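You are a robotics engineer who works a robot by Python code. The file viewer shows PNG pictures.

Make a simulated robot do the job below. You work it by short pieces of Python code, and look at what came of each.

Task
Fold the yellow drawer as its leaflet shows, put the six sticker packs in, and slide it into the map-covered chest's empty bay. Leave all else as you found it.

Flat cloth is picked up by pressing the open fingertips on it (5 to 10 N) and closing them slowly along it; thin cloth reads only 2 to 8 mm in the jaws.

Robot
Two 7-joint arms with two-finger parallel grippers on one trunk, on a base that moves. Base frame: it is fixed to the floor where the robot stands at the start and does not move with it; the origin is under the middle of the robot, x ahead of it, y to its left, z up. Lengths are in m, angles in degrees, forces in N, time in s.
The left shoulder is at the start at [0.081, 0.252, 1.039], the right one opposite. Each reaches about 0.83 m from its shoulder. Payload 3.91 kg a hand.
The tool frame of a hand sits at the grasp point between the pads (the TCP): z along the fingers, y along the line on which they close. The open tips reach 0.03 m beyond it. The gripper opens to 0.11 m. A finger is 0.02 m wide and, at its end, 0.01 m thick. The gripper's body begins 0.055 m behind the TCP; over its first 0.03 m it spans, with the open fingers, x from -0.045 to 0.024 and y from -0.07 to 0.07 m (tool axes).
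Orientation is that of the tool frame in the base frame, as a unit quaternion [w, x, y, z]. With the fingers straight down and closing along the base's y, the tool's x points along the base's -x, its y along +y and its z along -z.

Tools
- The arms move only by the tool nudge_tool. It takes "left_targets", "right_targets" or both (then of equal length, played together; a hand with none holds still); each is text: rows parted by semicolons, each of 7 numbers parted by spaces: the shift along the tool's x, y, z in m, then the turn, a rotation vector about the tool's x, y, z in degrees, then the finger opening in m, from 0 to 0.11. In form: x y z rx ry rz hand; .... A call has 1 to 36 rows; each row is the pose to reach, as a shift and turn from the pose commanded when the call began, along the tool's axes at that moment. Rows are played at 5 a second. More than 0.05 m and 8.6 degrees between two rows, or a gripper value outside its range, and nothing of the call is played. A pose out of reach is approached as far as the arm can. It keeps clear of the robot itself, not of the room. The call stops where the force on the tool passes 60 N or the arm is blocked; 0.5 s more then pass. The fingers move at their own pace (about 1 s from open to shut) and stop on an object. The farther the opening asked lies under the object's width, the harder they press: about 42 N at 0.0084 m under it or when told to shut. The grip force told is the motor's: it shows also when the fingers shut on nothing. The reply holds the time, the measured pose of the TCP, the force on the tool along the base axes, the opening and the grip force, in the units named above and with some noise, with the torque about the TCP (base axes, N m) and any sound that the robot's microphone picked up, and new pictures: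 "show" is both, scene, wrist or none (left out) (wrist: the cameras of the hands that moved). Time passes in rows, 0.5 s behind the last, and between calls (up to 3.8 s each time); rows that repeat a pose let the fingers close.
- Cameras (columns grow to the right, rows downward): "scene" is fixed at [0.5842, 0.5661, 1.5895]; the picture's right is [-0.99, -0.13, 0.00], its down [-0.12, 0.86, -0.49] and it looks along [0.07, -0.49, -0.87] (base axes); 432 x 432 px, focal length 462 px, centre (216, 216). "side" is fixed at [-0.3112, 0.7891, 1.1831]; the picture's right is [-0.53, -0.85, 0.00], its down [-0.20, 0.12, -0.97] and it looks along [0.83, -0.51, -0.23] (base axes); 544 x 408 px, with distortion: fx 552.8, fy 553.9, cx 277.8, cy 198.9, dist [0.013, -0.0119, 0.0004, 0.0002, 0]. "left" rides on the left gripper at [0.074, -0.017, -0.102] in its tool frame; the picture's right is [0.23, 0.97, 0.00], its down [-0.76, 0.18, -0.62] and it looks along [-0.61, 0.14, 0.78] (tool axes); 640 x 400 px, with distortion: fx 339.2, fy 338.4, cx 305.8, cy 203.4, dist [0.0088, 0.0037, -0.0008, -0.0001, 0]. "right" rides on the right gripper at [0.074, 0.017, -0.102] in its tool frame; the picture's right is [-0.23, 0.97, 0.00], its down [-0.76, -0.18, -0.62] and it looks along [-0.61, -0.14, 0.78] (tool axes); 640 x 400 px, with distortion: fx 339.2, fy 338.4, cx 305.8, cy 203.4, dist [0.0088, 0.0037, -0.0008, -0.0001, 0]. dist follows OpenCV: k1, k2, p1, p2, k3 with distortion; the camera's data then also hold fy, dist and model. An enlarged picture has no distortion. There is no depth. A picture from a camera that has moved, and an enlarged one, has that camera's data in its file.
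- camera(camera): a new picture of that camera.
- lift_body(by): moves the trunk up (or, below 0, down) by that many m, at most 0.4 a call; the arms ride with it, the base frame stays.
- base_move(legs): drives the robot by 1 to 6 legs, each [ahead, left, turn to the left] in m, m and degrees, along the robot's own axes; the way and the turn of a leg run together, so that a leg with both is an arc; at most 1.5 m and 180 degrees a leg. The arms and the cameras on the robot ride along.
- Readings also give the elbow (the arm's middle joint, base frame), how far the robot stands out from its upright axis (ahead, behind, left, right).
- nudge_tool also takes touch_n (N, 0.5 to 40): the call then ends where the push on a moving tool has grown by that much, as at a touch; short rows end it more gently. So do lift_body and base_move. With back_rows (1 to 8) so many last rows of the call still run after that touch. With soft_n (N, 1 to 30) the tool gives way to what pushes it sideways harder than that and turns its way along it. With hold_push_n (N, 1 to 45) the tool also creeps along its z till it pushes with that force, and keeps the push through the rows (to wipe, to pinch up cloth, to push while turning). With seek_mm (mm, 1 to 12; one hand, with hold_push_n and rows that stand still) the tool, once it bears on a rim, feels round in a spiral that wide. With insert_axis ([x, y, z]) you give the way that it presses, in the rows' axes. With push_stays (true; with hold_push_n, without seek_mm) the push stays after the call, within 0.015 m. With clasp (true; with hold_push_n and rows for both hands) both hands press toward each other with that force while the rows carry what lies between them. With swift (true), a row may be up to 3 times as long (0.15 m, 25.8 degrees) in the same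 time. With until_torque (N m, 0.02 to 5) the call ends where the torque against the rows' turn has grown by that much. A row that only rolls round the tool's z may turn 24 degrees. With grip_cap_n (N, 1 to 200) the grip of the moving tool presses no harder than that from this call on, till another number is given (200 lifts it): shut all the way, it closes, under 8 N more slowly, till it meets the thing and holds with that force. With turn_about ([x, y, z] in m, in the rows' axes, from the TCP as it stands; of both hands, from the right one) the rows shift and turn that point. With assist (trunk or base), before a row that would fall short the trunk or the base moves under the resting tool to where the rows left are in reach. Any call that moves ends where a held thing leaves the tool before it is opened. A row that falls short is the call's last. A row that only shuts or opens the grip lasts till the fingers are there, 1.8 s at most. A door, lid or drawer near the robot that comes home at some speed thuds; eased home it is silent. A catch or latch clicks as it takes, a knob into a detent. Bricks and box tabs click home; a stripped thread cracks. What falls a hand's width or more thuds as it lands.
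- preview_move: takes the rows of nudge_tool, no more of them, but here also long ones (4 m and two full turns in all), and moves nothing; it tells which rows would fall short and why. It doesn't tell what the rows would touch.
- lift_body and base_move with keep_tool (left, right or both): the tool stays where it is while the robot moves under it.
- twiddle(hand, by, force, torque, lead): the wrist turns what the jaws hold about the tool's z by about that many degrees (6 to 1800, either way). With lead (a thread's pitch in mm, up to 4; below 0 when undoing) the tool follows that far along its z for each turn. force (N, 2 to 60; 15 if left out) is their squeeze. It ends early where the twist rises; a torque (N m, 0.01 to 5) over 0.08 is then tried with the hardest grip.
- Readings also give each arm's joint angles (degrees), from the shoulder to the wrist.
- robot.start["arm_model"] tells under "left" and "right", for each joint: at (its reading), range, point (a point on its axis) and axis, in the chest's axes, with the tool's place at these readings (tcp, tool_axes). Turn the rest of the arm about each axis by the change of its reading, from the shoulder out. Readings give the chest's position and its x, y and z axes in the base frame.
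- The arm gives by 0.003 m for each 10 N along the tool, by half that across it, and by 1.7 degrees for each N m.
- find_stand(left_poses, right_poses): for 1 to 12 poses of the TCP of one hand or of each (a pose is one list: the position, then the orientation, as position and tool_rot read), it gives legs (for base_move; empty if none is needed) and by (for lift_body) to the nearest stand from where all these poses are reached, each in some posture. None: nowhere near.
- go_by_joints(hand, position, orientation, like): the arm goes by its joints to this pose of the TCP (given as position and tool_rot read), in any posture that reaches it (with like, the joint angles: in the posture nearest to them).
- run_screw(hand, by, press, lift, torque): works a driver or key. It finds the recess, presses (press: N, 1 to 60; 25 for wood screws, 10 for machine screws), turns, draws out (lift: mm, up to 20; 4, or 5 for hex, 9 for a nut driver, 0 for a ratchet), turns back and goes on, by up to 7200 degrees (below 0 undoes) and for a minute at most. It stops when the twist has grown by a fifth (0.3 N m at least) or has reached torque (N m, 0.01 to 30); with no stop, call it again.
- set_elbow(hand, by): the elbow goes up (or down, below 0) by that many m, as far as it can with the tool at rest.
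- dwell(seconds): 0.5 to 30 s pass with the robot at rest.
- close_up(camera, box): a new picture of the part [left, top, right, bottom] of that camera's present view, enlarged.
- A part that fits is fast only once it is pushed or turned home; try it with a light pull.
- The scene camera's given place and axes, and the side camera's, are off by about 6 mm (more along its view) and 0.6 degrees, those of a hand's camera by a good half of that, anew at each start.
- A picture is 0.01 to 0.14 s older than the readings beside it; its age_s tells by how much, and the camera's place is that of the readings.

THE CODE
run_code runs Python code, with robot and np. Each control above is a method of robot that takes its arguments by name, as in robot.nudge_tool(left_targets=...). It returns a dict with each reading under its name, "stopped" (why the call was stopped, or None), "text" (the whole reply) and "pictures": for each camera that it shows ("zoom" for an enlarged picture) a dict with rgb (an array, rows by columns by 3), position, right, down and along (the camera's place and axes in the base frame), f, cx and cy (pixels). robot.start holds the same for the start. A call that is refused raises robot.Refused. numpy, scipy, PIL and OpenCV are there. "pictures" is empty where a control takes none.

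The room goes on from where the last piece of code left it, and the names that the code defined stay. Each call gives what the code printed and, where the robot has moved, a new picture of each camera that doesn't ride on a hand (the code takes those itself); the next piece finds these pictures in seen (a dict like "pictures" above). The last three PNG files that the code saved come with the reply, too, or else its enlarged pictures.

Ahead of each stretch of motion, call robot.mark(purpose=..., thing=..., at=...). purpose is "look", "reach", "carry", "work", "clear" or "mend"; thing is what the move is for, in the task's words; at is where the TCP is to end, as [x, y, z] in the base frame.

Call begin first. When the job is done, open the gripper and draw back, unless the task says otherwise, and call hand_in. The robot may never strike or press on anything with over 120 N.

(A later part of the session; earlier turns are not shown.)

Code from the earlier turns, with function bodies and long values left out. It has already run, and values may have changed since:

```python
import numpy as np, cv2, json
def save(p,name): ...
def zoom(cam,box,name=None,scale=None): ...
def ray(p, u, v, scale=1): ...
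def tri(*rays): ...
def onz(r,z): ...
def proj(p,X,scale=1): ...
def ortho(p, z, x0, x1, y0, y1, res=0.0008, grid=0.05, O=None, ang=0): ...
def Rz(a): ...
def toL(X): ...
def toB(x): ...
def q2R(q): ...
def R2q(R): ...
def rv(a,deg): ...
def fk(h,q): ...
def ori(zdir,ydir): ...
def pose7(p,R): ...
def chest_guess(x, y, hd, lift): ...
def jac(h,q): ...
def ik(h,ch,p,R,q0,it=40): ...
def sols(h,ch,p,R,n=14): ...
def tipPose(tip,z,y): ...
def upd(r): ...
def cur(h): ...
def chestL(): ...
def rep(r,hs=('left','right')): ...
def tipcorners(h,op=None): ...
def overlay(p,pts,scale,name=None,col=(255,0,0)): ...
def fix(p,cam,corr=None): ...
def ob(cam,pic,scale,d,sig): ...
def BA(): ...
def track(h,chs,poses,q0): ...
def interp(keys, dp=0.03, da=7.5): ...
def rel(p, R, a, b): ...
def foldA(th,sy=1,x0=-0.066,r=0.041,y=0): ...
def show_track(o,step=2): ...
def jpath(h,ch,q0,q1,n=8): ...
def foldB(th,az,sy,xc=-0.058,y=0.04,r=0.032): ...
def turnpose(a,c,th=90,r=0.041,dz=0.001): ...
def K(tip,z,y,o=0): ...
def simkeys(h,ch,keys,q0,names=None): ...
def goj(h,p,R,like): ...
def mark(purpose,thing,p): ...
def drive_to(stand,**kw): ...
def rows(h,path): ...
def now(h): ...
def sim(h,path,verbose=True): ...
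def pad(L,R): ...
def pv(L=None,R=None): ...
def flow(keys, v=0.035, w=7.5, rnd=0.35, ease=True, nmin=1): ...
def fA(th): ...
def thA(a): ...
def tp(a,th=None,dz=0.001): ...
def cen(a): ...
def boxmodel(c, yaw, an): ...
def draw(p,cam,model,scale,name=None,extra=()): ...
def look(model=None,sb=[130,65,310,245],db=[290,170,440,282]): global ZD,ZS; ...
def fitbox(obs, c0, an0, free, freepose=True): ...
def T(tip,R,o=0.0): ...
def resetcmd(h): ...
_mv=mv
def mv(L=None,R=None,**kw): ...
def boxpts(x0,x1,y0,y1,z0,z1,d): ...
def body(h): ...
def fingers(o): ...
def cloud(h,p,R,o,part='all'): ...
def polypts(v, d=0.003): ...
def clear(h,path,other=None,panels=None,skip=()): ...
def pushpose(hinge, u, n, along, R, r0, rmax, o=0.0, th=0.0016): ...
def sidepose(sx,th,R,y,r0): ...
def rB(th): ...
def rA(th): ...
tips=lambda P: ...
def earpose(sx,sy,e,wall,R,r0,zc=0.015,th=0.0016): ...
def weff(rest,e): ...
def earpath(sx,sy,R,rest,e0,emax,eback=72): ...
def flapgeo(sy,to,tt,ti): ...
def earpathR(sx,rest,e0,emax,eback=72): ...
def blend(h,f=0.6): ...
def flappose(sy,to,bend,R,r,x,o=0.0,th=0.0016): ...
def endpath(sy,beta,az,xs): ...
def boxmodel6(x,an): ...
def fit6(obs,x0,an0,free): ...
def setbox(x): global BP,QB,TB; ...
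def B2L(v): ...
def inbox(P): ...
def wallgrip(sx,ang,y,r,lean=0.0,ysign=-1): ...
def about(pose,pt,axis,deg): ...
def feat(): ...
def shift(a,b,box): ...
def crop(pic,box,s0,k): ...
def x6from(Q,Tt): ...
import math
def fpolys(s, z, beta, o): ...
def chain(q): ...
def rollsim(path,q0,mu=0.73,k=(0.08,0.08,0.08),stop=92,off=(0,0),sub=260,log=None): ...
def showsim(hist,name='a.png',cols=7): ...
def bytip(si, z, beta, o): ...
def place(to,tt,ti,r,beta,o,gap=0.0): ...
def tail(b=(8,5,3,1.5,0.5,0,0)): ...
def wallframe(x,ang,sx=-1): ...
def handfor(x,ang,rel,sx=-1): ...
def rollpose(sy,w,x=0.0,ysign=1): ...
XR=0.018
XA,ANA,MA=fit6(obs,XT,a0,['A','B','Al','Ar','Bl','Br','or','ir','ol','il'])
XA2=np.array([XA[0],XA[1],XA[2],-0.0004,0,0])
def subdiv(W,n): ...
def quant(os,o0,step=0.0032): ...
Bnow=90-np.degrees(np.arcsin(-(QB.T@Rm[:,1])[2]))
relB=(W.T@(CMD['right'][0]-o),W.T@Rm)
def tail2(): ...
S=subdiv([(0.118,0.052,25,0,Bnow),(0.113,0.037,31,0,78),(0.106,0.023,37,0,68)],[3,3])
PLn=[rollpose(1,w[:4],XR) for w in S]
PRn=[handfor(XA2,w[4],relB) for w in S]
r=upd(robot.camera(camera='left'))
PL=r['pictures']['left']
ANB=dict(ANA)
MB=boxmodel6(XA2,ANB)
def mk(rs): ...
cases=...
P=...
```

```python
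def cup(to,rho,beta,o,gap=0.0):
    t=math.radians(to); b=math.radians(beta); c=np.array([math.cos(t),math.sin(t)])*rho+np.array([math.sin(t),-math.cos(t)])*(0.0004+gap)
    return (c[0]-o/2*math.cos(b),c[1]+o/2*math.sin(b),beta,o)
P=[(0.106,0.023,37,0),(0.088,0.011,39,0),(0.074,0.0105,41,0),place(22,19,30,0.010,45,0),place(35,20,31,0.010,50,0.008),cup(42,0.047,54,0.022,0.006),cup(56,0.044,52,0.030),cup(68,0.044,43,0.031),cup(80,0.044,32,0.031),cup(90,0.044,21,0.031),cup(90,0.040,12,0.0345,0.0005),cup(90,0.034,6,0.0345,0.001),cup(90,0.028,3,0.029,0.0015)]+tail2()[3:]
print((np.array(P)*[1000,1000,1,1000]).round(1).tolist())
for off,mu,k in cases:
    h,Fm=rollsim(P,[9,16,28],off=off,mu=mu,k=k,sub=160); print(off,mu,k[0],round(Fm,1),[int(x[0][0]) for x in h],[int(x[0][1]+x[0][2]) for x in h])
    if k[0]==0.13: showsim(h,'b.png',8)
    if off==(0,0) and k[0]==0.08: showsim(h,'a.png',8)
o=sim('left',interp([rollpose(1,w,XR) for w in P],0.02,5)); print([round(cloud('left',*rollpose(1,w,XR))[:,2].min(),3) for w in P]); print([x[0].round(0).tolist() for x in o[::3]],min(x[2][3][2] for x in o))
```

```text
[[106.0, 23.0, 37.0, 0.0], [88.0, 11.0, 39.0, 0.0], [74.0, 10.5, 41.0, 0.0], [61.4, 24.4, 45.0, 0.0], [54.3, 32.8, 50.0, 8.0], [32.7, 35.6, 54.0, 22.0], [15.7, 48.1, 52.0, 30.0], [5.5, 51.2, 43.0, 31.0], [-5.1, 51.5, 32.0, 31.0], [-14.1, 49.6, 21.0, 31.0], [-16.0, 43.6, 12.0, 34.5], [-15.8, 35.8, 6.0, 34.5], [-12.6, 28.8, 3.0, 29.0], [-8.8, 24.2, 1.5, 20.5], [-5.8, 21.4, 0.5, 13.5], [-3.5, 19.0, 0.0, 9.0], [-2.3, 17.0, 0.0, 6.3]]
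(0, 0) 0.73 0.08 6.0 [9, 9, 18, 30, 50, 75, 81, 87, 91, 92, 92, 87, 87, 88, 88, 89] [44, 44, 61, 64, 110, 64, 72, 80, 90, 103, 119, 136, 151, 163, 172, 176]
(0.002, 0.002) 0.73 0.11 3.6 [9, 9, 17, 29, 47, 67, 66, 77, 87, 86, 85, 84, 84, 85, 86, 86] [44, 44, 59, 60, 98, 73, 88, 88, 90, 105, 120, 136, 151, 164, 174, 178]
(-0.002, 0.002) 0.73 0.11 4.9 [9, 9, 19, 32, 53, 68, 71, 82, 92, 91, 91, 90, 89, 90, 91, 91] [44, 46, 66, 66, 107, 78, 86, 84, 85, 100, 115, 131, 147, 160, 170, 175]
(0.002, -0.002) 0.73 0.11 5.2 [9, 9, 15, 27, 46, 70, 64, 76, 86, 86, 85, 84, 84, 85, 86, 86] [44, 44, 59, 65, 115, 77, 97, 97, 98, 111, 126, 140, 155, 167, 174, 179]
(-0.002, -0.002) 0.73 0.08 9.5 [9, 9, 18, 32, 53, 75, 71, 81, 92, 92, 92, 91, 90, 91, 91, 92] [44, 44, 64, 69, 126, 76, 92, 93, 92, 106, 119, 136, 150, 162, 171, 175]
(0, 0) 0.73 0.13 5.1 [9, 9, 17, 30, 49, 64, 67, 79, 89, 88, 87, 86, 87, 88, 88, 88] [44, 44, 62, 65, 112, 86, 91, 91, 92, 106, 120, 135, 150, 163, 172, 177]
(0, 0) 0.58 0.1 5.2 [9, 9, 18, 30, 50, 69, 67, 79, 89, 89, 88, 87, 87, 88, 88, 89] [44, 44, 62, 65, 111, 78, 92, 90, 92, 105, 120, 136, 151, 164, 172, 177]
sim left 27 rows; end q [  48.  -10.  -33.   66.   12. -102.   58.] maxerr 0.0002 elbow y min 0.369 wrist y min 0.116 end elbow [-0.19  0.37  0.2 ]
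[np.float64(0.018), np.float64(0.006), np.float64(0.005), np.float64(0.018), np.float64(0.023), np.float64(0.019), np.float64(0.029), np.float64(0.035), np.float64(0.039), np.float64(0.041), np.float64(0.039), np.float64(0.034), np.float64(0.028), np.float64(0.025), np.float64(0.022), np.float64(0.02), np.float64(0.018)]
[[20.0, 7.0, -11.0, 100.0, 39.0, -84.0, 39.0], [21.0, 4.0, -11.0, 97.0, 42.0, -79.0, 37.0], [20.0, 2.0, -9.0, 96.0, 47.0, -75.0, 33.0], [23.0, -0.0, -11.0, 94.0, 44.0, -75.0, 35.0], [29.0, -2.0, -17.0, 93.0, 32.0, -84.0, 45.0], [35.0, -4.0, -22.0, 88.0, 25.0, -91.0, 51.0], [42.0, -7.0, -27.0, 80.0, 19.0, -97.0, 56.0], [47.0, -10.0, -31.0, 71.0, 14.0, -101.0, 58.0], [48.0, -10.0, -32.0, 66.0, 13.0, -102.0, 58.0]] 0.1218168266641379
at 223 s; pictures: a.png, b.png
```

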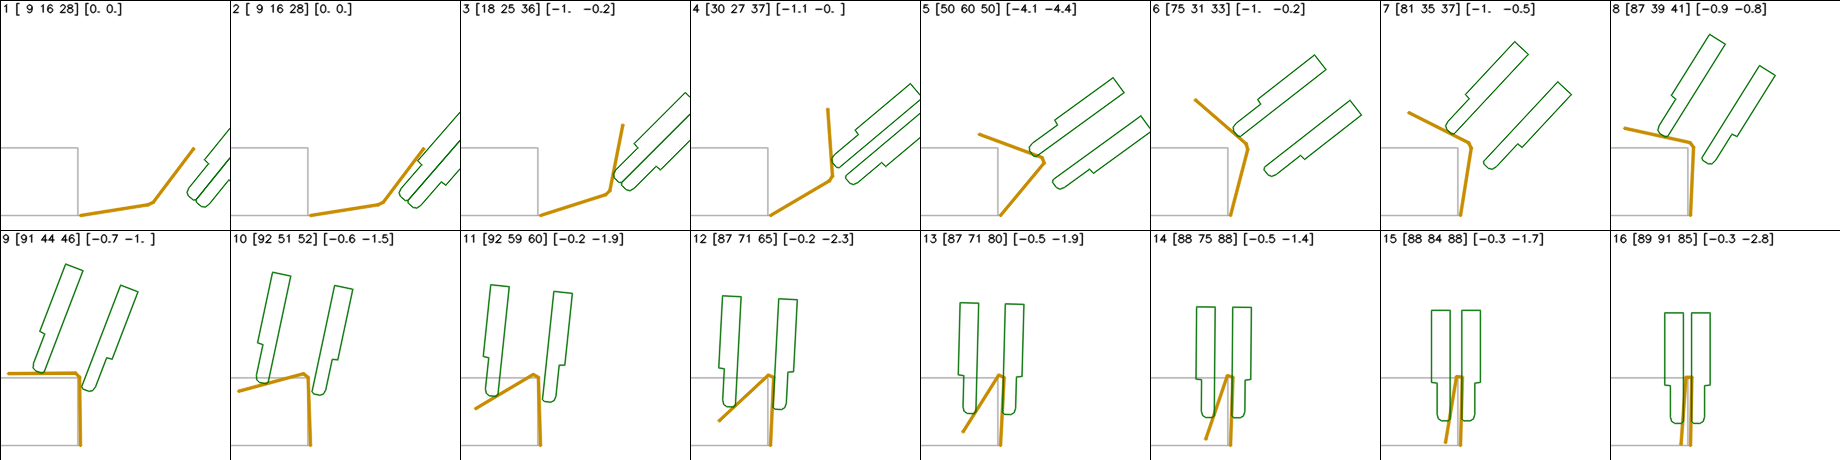

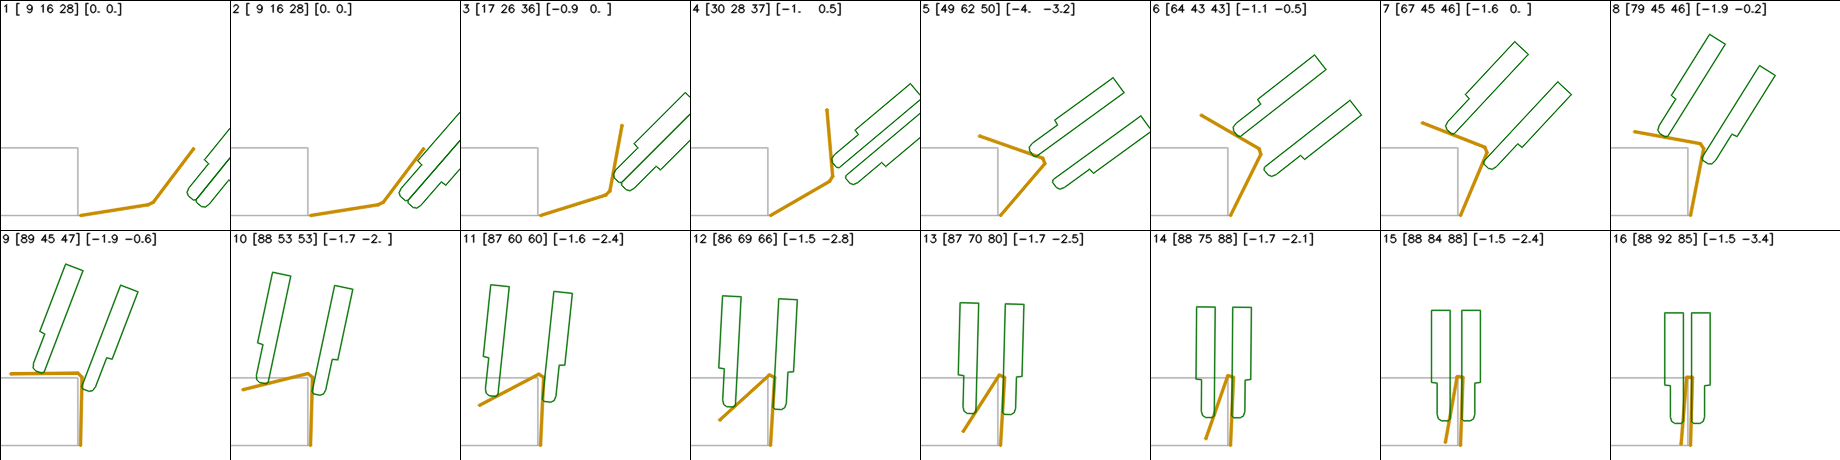

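```python
P=[(0.106,0.023,37,0),(0.088,0.011,39,0),(0.074,0.0105,41,0),place(22,19,30,0.010,45,0),place(36,20,31,0.010,49,0.007),place(52,22,33,0.011,52,0.021),cup(57,0.046,51,0.031,0.001),cup(68,0.046,43,0.032),cup(80,0.046,32,0.032),cup(90,0.045,21,0.032),cup(90,0.040,12,0.0355,0.0005),cup(90,0.034,6,0.0355,0.001),cup(90,0.028,3,0.029,0.0015)]+tail2()[3:]
for off,mu,k in cases[:2]+cases[4:6]:
    h,Fm=rollsim(P[:11],[9,16,28],off=off,mu=mu,k=k,sub=160); print(off,mu,k[0],round(Fm,1),[int(x[0][0]) for x in h],[int(x[0][1]+x[0][2]) for x in h])
PROLL=P
XA3=XA2+np.array([0,0.0006,0,0,0,0]); setbox(XA3); blend('left',0.7)
Bang=[68,68,68,68,68,70,78,86,90.5,91]
S=subdiv(np.c_[P[:10],Bang],[3,2,3,2,3,3,3,3,3]); S[:,3]=quant(S[:,3],0)
PLn=[rollpose(1,w[:4],XR) for w in S]; PRn=[handfor(XA2,w[4],relB) for w in S]
print((S[:,3]*1000).round(1))
if pv(PLn,PRn):
    mark('work','yellow drawer, left end wall',PLn[-1][0]); r=_mv(PLn,PRn)
    r=upd(robot.camera(camera='left')); PL=r['pictures']['left']
    ANB=dict(ANA); ANB.update(B=91,ol=90,tl=44,il=44,Al=90,Bl=90); MB=boxmodel6(XA3,ANB); draw(PL,'left',MB,2,'l.png')
    look(MB,sb=[120,85,300,265],db=[260,175,430,303])
```

```text
(0, 0) 0.73 0.08 1.7 [9, 9, 18, 31, 51, 74, 80, 89, 92, 92] [44, 44, 61, 64, 57, 61, 67, 73, 86, 103]
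(0.002, 0.002) 0.73 0.11 2.0 [9, 9, 17, 30, 40, 55, 66, 77, 87, 86] [44, 44, 59, 61, 73, 87, 83, 83, 88, 104]
(-0.002, -0.002) 0.73 0.08 2.1 [9, 9, 18, 33, 54, 79, 86, 92, 92, 92] [44, 44, 64, 69, 55, 57, 64, 74, 90, 105]
(0, 0) 0.73 0.13 2.6 [9, 9, 17, 31, 42, 55, 67, 79, 89, 89] [44, 44, 62, 65, 76, 92, 87, 86, 90, 105]
[ 0.   0.   0.   0.   0.   0.   0.   0.   0.   7.  11.5 16.5 21.  25.2 29.  29.  29.  29.  29.  29.  29.  29.  29.  29.  29. ]
sim left 25 rows; end q [ 39.  -6. -25.  84.  21. -95.  54.] maxerr 0.0002 elbow y min 0.409 wrist y min 0.185 end elbow [-0.21  0.41  0.17]
sim right 25 rows; end q [  47.   16.  -46.   87.   29. -106.  -72.] maxerr 0.0002 elbow y min -0.118 wrist y min -0.000 end elbow [-0.38 -0.09  0.2 ]
preview: every row is in reach
left off by [-0.3  0.6  2.1] mm 0.57 deg
right off by [-1.5 -0.1 -0.6] mm 0.66 deg
t 228.5 stopped: None
left tcp [-0.0127  0.1176  0.0816] tip [-0.0124  0.1067  0.0537] z [ 0.011 -0.366 -0.931] y [-0.028  0.93  -0.366] 
    F [0.1 1.2 1.4] T [-0.01 -0.02  0.05] open 0.0292 grip 0.2 elbow [-0.207  0.41   0.168] q [39.2, -5.6, -25.1, 84.3, 21.0, -95.1, 54.7]
right tcp [-0.0934 -0.0268  0.0502] tip [-0.0939 -0.0316  0.0206] z [-0.019 -0.158 -0.987] y [-1.    -0.015  0.022] 
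    F [-1.1 -3.   4.3] T [0.27 0.03 0.04] open 0.001 grip 41.3 elbow [-0.38  -0.092  0.199] q [47.4, 16.2, -46.1, 86.8, 28.6, -106.3, -71.5]
  | left joints allow a turn about the tool's z of: [260.0, -30.0]
  | right joints allow a turn about the tool's z of: [160.0, -120.0]
at 229 s; pictures: scene, side, l.png, z1.png, z2.png
```

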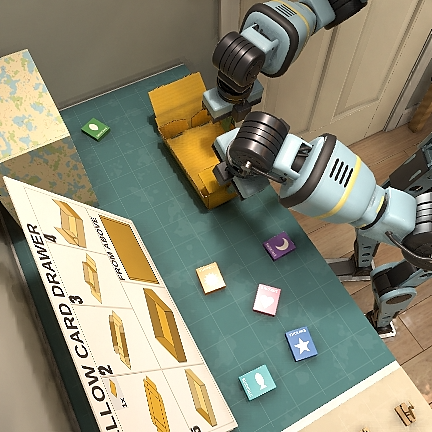

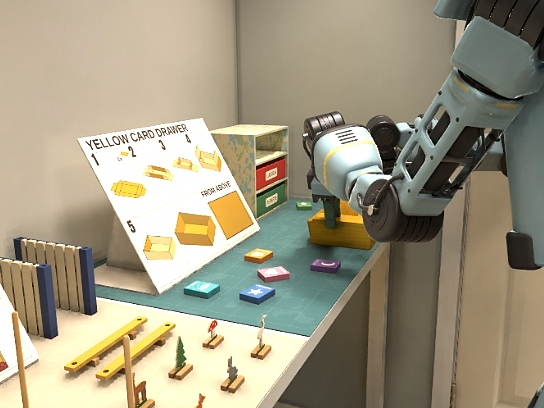

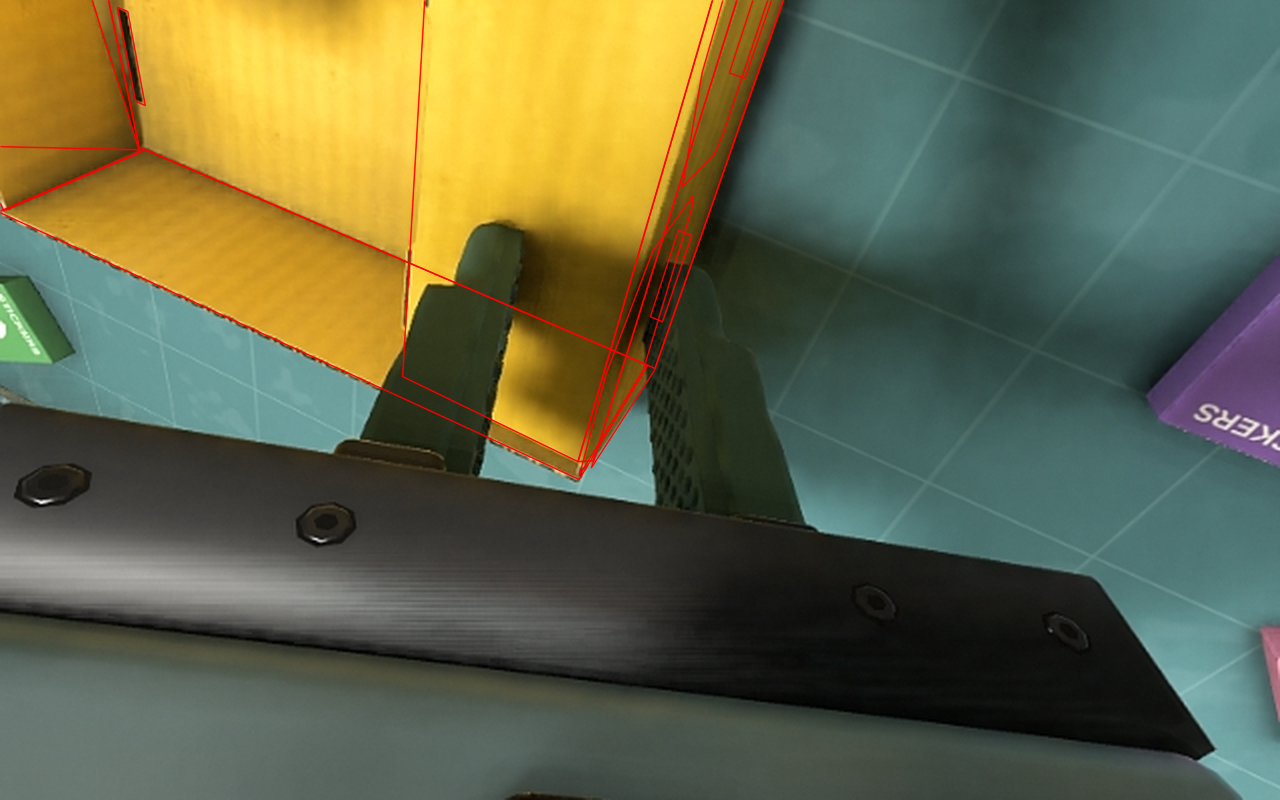

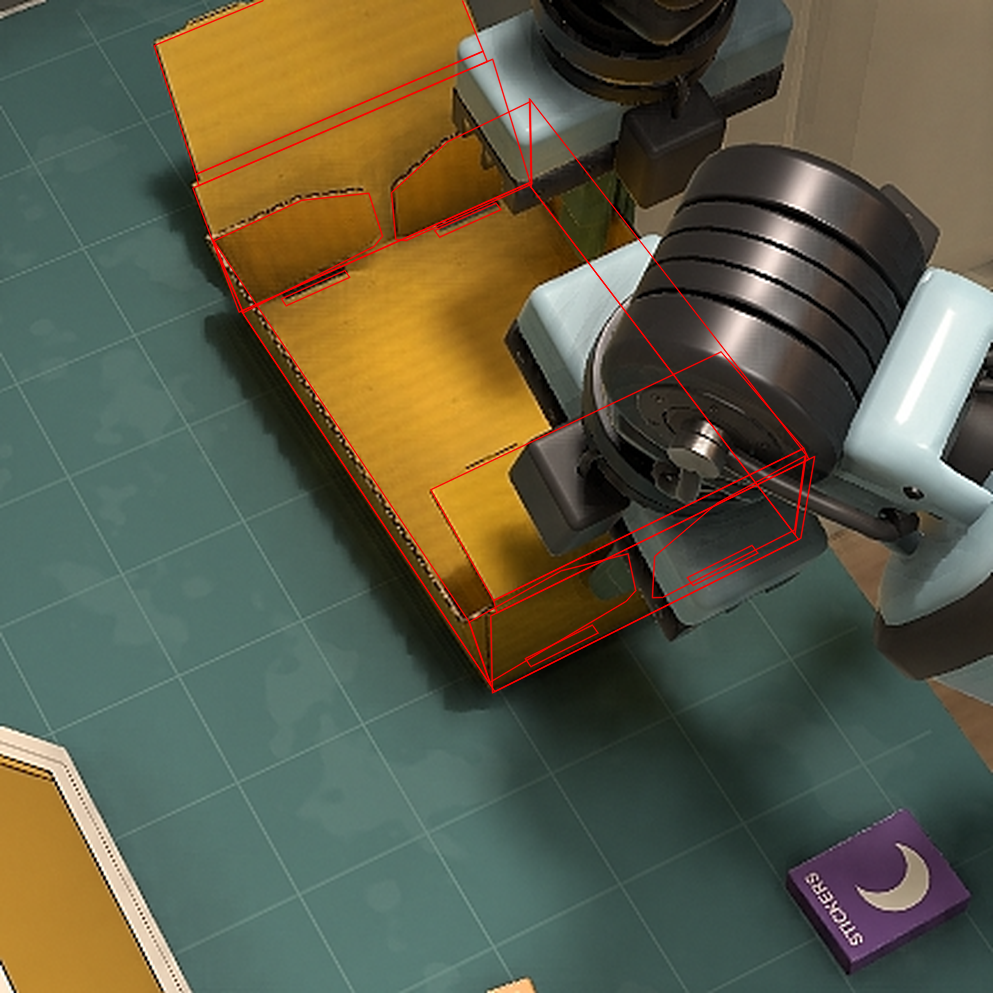

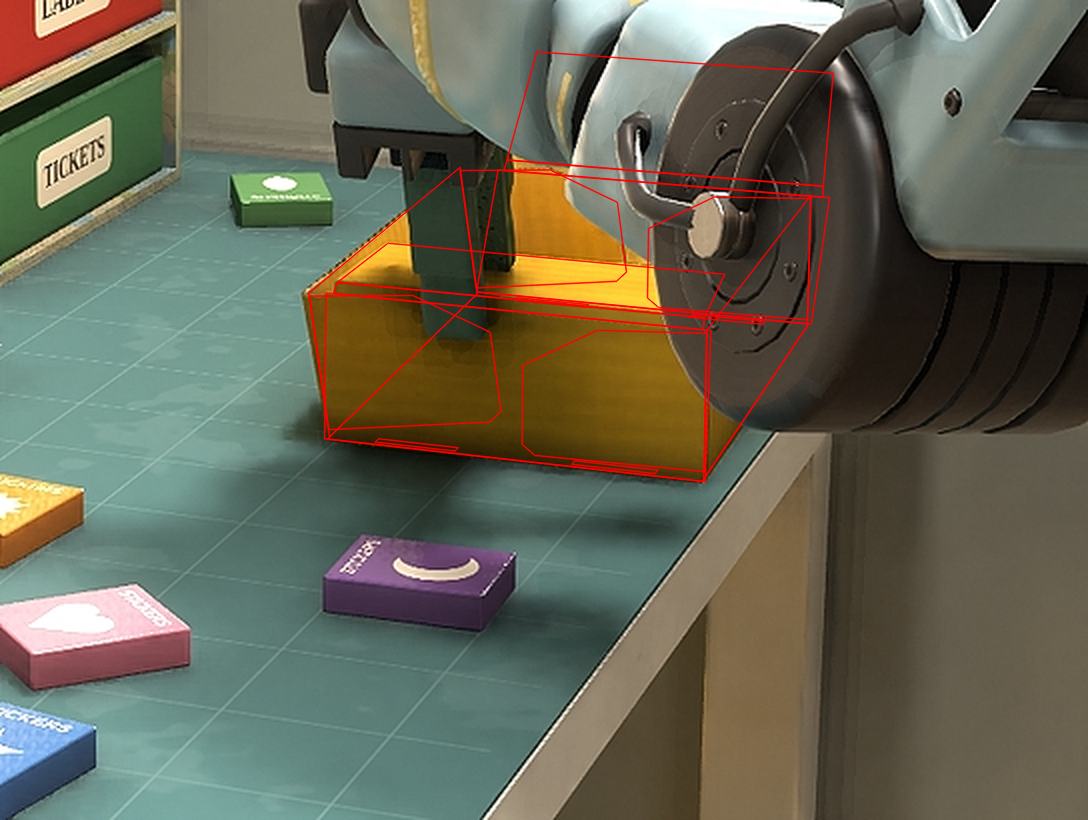

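```python
def byout(so,zo,beta,o):
    b=math.radians(beta); return (so-o/2*math.cos(b),zo+o/2*math.sin(b),beta,o)
TAIL=[(0.0005,0.0435,17,0.0325),(0.0008,0.041,13,0.036),(0.0012,0.038,9.5,0.036),(0.0014,0.035,6.5,0.036),(0.0016,0.0315,4.5,0.0325),(0.0016,0.0285,3,0.029),(0.0015,0.0262,2,0.025),(0.0014,0.0243,1.3,0.021),(0.0012,0.0228,0.7,0.0172),(0.001,0.0214,0.3,0.0138),(0.0008,0.0198,0,0.0105),(0.0008,0.0188,0,0.0105),(0.0007,0.0178,0,0.0072),(0.0007,0.0168,0,0.0072)]
W=[byout(*a) for a in TAIL]; W+=[(-0.0026,0.0158,0,0.0),(-0.0026,0.015,0,0.0),(-0.0026,0.0145,0,0.0),(-0.0026,0.0145,0,0.0)]
XA3=XA2+np.array([0,-0.0002,0,0,0,0]); setbox(XA3); blend('left',0.6)
PLn=[rollpose(1,w,XR) for w in W]
mark('work','yellow drawer, left inner wall',PLn[-1][0]); r=_mv(PLn,None,grip_cap_n=10); rep(r,('right',))
r=upd(robot.camera(camera='left')); PL=r['pictures']['left']
ANB.update(tl=90,il=90,A=85); MB=boxmodel6(XA3,ANB); draw(PL,'left',{},2,'l.png')
look(None,sb=[120,85,300,265],db=[280,195,400,285])
```

```text
left off by [1.  0.9 3.6] mm 0.26 deg
t 233.7 stopped: None
left tcp [-0.0116  0.1184  0.0489] tip [-0.0117  0.1184  0.0189] z [-0.004 -0.001 -1.   ] y [-0.024  1.    -0.001] 
    F [-2.1  1.8  7.4] T [0.07 0.07 0.  ] open 0.0058 grip 9.4 elbow [-0.185  0.368  0.201] q [48.2, -10.1, -32.4, 65.2, 12.6, -102.1, 57.9]
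  | left joints allow a turn about the tool's z of: [250.0, -30.0]
t 233.7 stopped: None
right tcp [-0.0936 -0.0251  0.0515] tip [-0.0941 -0.0298  0.0219] z [-0.016 -0.154 -0.988] y [-1.   -0.02  0.02] 
    F [ 0.8 -2.2  1.5] T [ 0.02 -0.05  0.07] open 0.001 grip 42.0 elbow [-0.38  -0.092  0.199] q [47.4, 16.1, -46.2, 86.7, 28.6, -106.3, -71.7]
  | left joints allow a turn about the tool's z of: [250.0, -30.0]
at 234 s; pictures: scene, side, l.png, z1.png, z2.png
```

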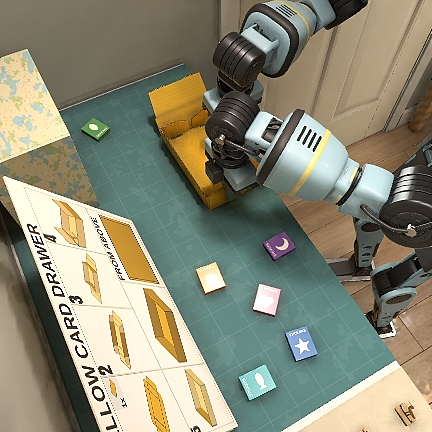

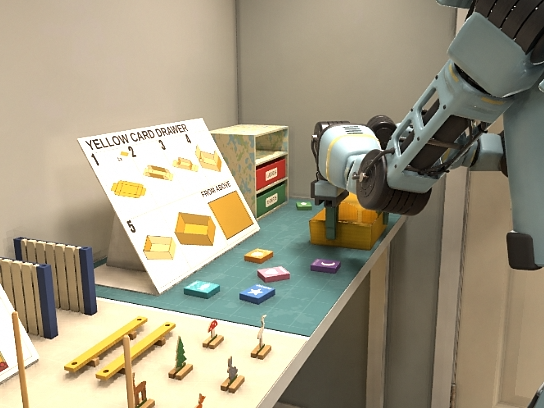

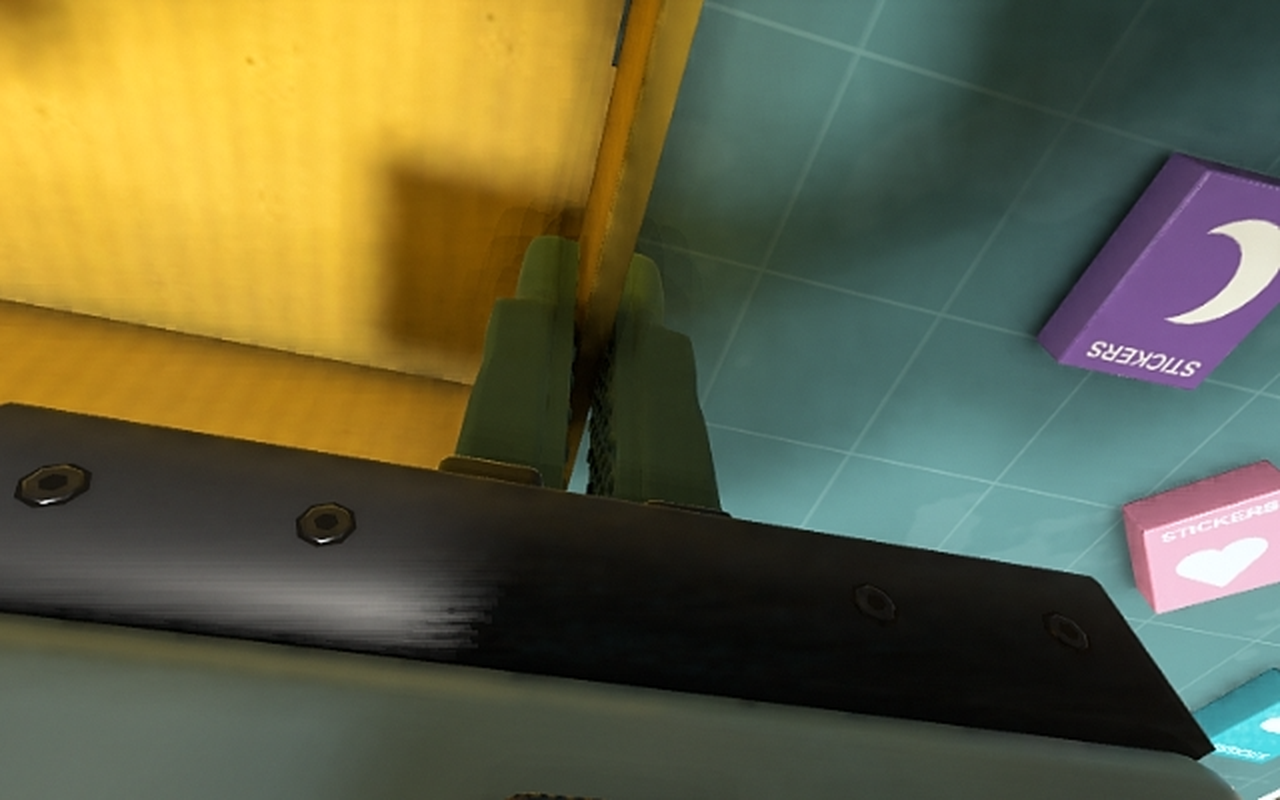

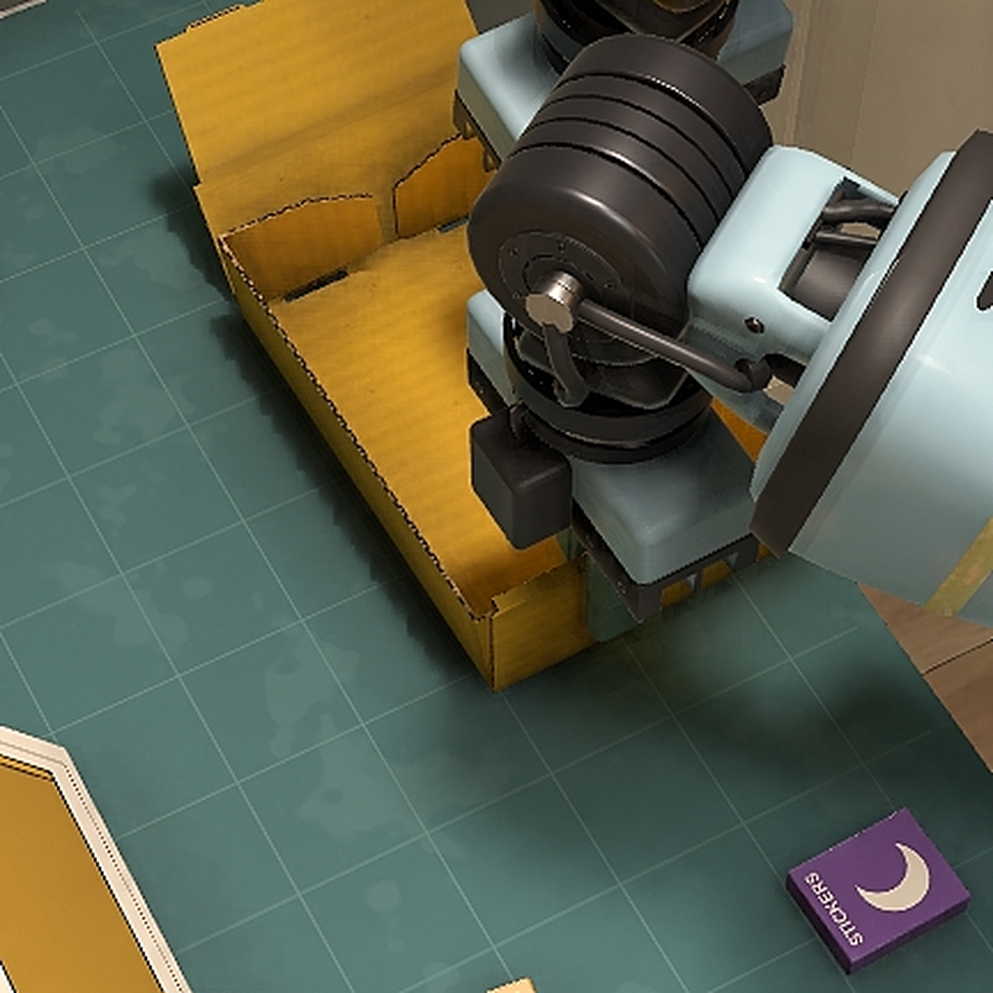

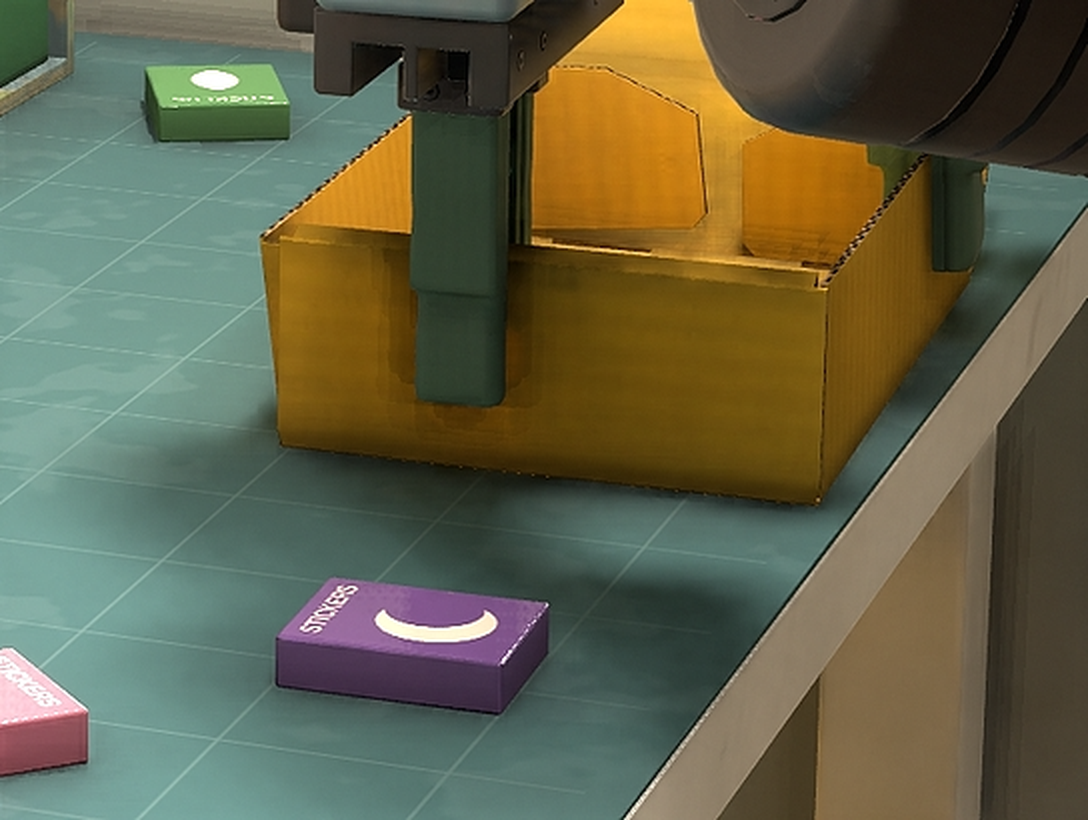

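```python
r=upd(robot.camera(camera='right')); PRc=r['pictures']['right']; draw(PRc,'right',{},2,'r.png')
e1=zoom('side',[303,212,379,269],'z2.png',2)
e2=zoom('left',[270,0,380,70],'zl.png',1.6)
```

```text
at 234 s; pictures: r.png, z2.png, zl.png
```

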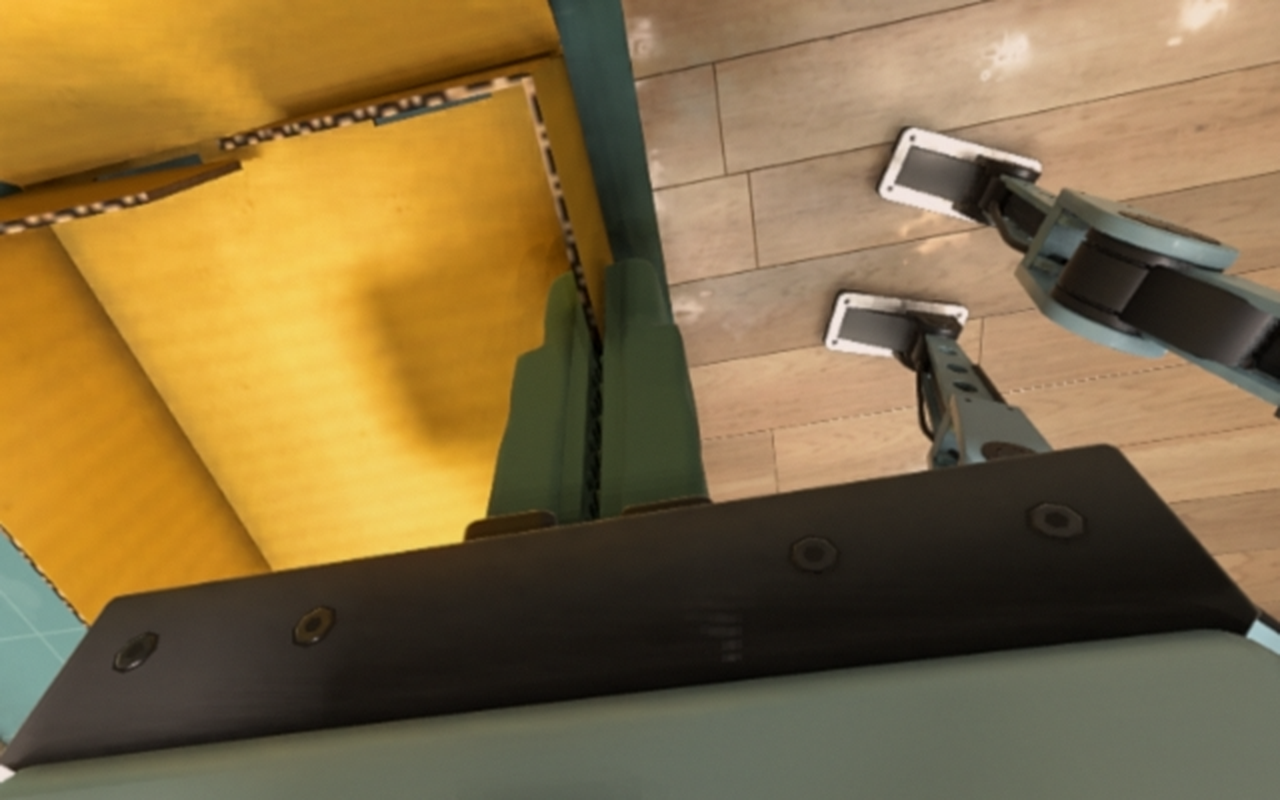

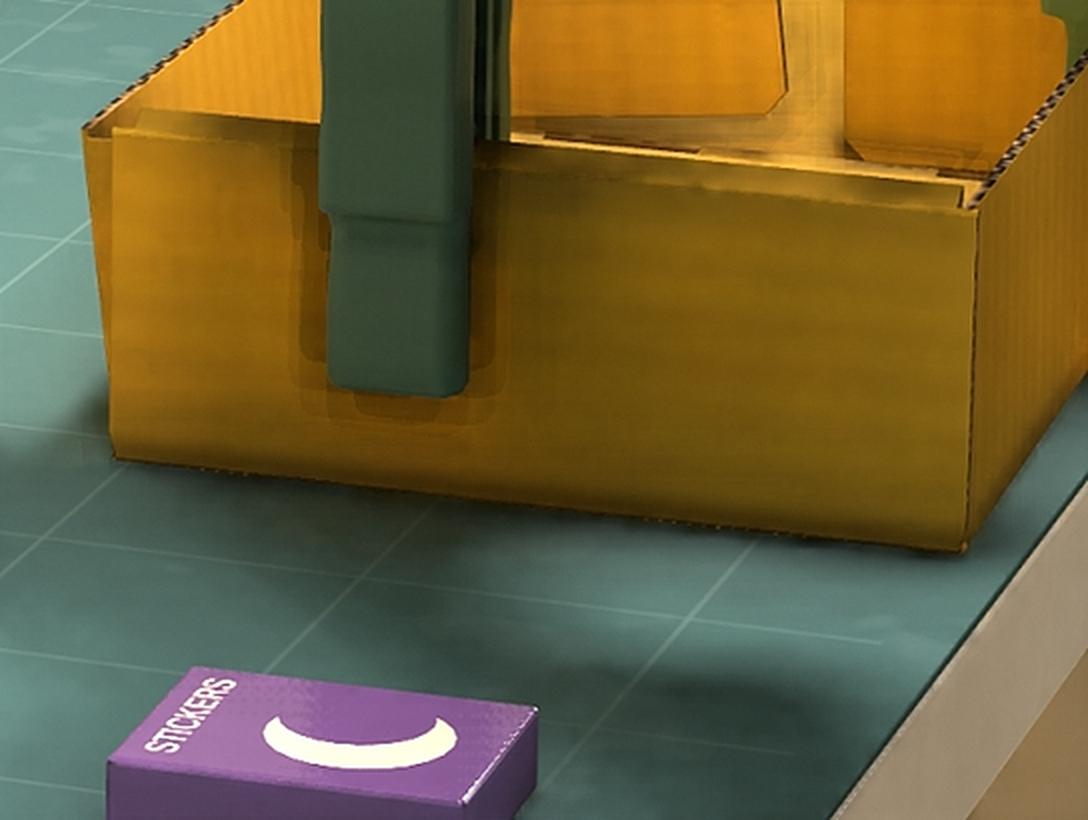

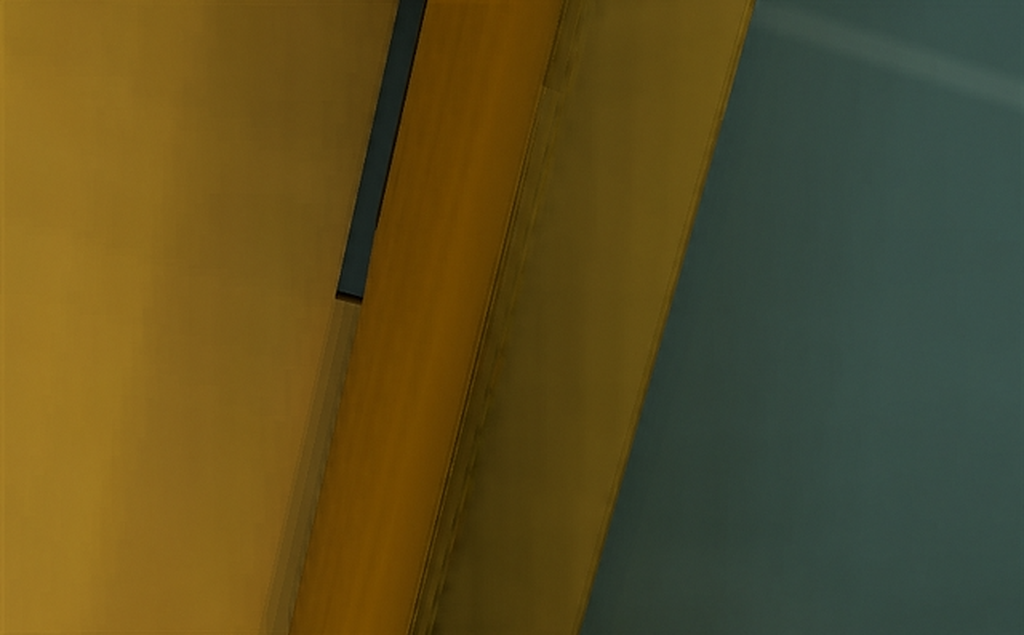

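```python
p,R,_=now('left')
PLn=[(p-np.array([0,0,d]),R,0.0) for d in (0.002,0.005,0.008,0.011,0.0135,0.016,0.018,0.0195,0.0195)]
mark('work','yellow drawer, left inner wall',PLn[-1][0]+[0,0,0.012]); r=_mv(PLn,None,grip_cap_n=28); rep(r,('right',))
e1=zoom('side',[303,212,379,269],'z2.png',2)
e2=zoom('left',[270,0,380,70],'zl.png',1.6)
```

```text
(cmd reset to measured)
left off by [ 2.  -0.2 15.8] mm 0.6 deg
t 235.8 stopped: None
left tcp [-0.0105  0.1173  0.0416] tip [-0.0102  0.1172  0.0116] z [ 0.01  -0.001 -1.   ] y [-0.026  1.    -0.001] 
    F [-1.4  9.9 37.9] T [ 0.37  0.03 -0.16] open 0.0059 grip 25.1 elbow [-0.187  0.369  0.206] q [47.9, -10.2, -32.7, 64.0, 11.9, -100.3, 57.8]
  | left joints allow a turn about the tool's z of: [250.0, -30.0]
t 235.8 stopped: None
right tcp [-0.0942 -0.0253  0.0514] tip [-0.0947 -0.0299  0.0218] z [-0.015 -0.154 -0.988] y [-1.    -0.017  0.018] 
    F [ 1.8 -5.2  2.7] T [ 0.08 -0.11 -0.04] open 0.001 grip 41.6 elbow [-0.38  -0.092  0.199] q [47.3, 16.2, -46.1, 86.5, 28.6, -106.0, -71.6]
  | left joints allow a turn about the tool's z of: [250.0, -30.0]
at 236 s; pictures: scene, side, z2.png, zl.png
```

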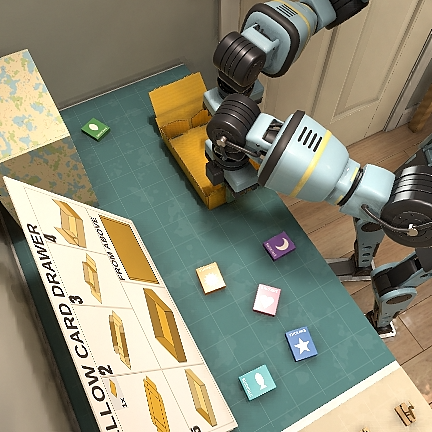

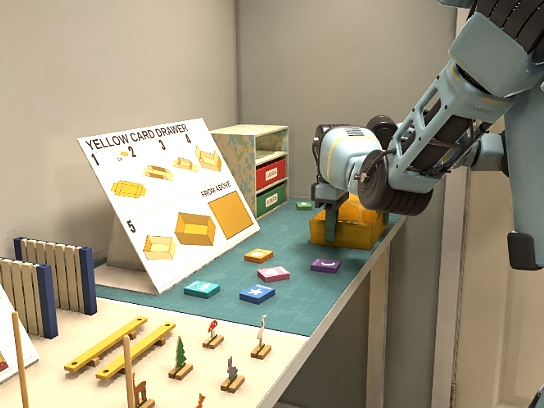

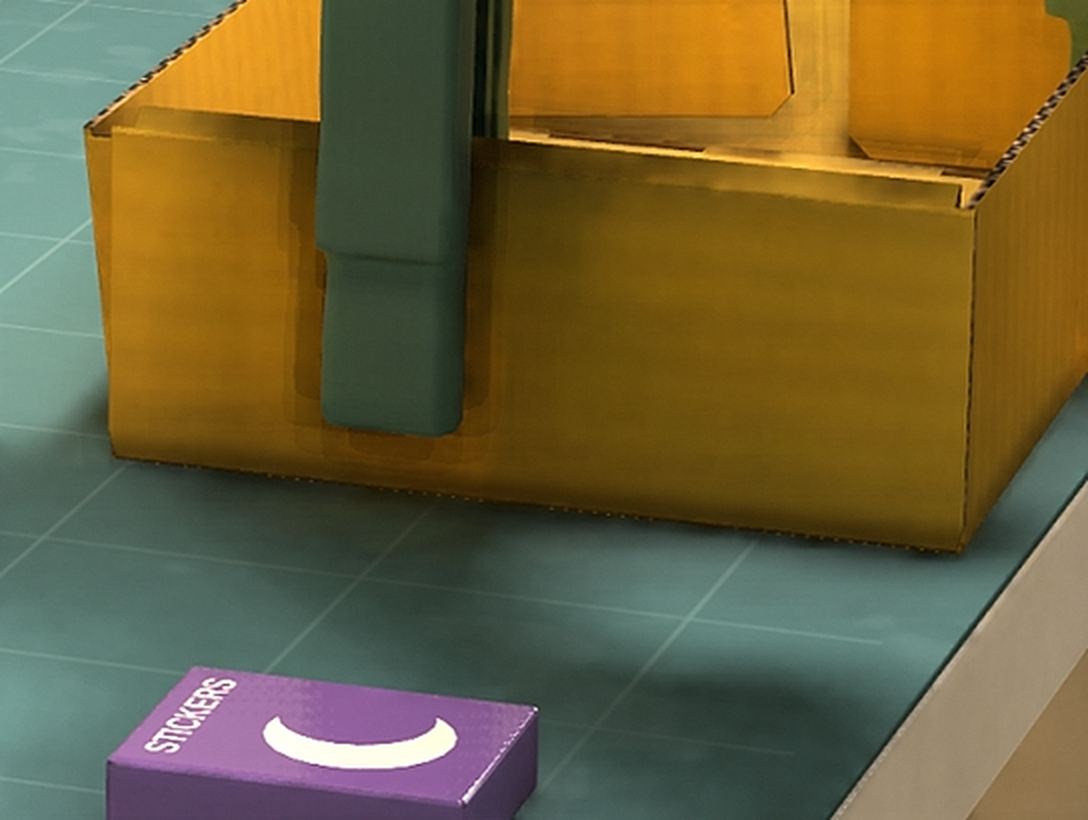

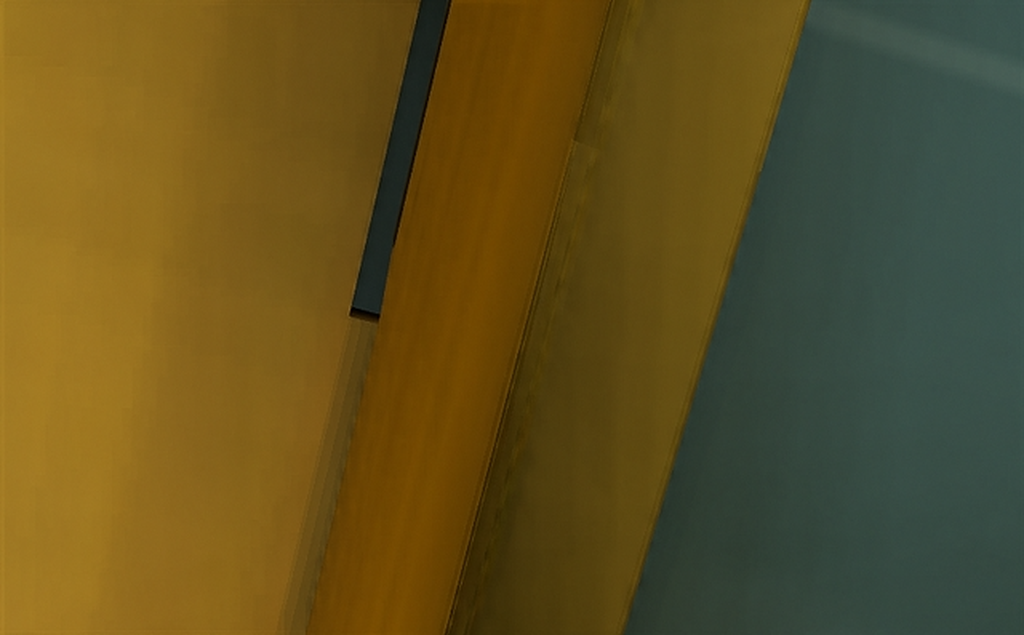

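```python
print(r['text']); print([k for k in r])
e3=zoom('scene',[196,183,224,211],'z1.png',2.3)
e4=zoom('side',[360,220,380,235],'z2.png',1.6)
e5=zoom('side',[305,215,325,230],'z3.png',1.6)
```

```text
time: 235.8
left_position: [0.6218, 0.0885, 0.8436]
left_tool_rot: [0.005, -0.325, 0.946, 0.001]
left_contact_force: [-7.0, 7.1, 37.9]
left_ft_torque: [0.28, 0.24, -0.16]
left_opening: 0.0059
left_grasp_force: 25.1
left_joint angles: [47.9, -10.2, -32.7, 64.0, 11.9, -100.3, 57.8]
left_elbow: [0.3303, 0.1862, 1.0075]
right_position: [0.6391, -0.0759, 0.8534]
right_tool_rot: [0.042, 0.894, -0.441, 0.065]
right_contact_force: [4.5, -3.1, 2.7]
right_ft_torque: [0.13, -0.04, -0.04]
right_opening: 0.001
right_grasp_force: 41.6
right_joint angles: [47.3, 16.2, -46.1, 86.5, 28.6, -106.0, -71.6]
right_elbow: [0.4491, -0.299, 1.0011]
left joints allow a turn about the tool's z of: [250.0, -30.0]
trunk travel left (down, up): [-0.501, 0.014]
robot x, y, heading: [0.149, -0.0416, 14.3]
stands out: [0.539, 0.28, 0.316, 0.401]
chest position: [0.1426, -0.0421, 1.2518]
chest axes: [[0.9528, 0.2436, -0.1814], [-0.2477, 0.9688, -0.0003], [0.1757, 0.0453, 0.9834]]
['stopped', 'text', 'time', 'left_position', 'left_tool_rot', 'left_contact_force', 'left_ft_torque', 'left_opening', 'left_grasp_force', 'left_joint angles', 'left_elbow', 'right_position', 'right_tool_rot', 'right_contact_force', 'right_ft_torque', 'right_opening', 'right_grasp_force', 'right_joint angles', 'right_elbow', "left joints allow a turn about the tool's z of", 'trunk travel left (down, up)', 'robot x, y, heading', 'stands out', 'chest position', 'chest axes', 'pictures']
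at 236 s; pictures: z1.png, z2.png, z3.png
```

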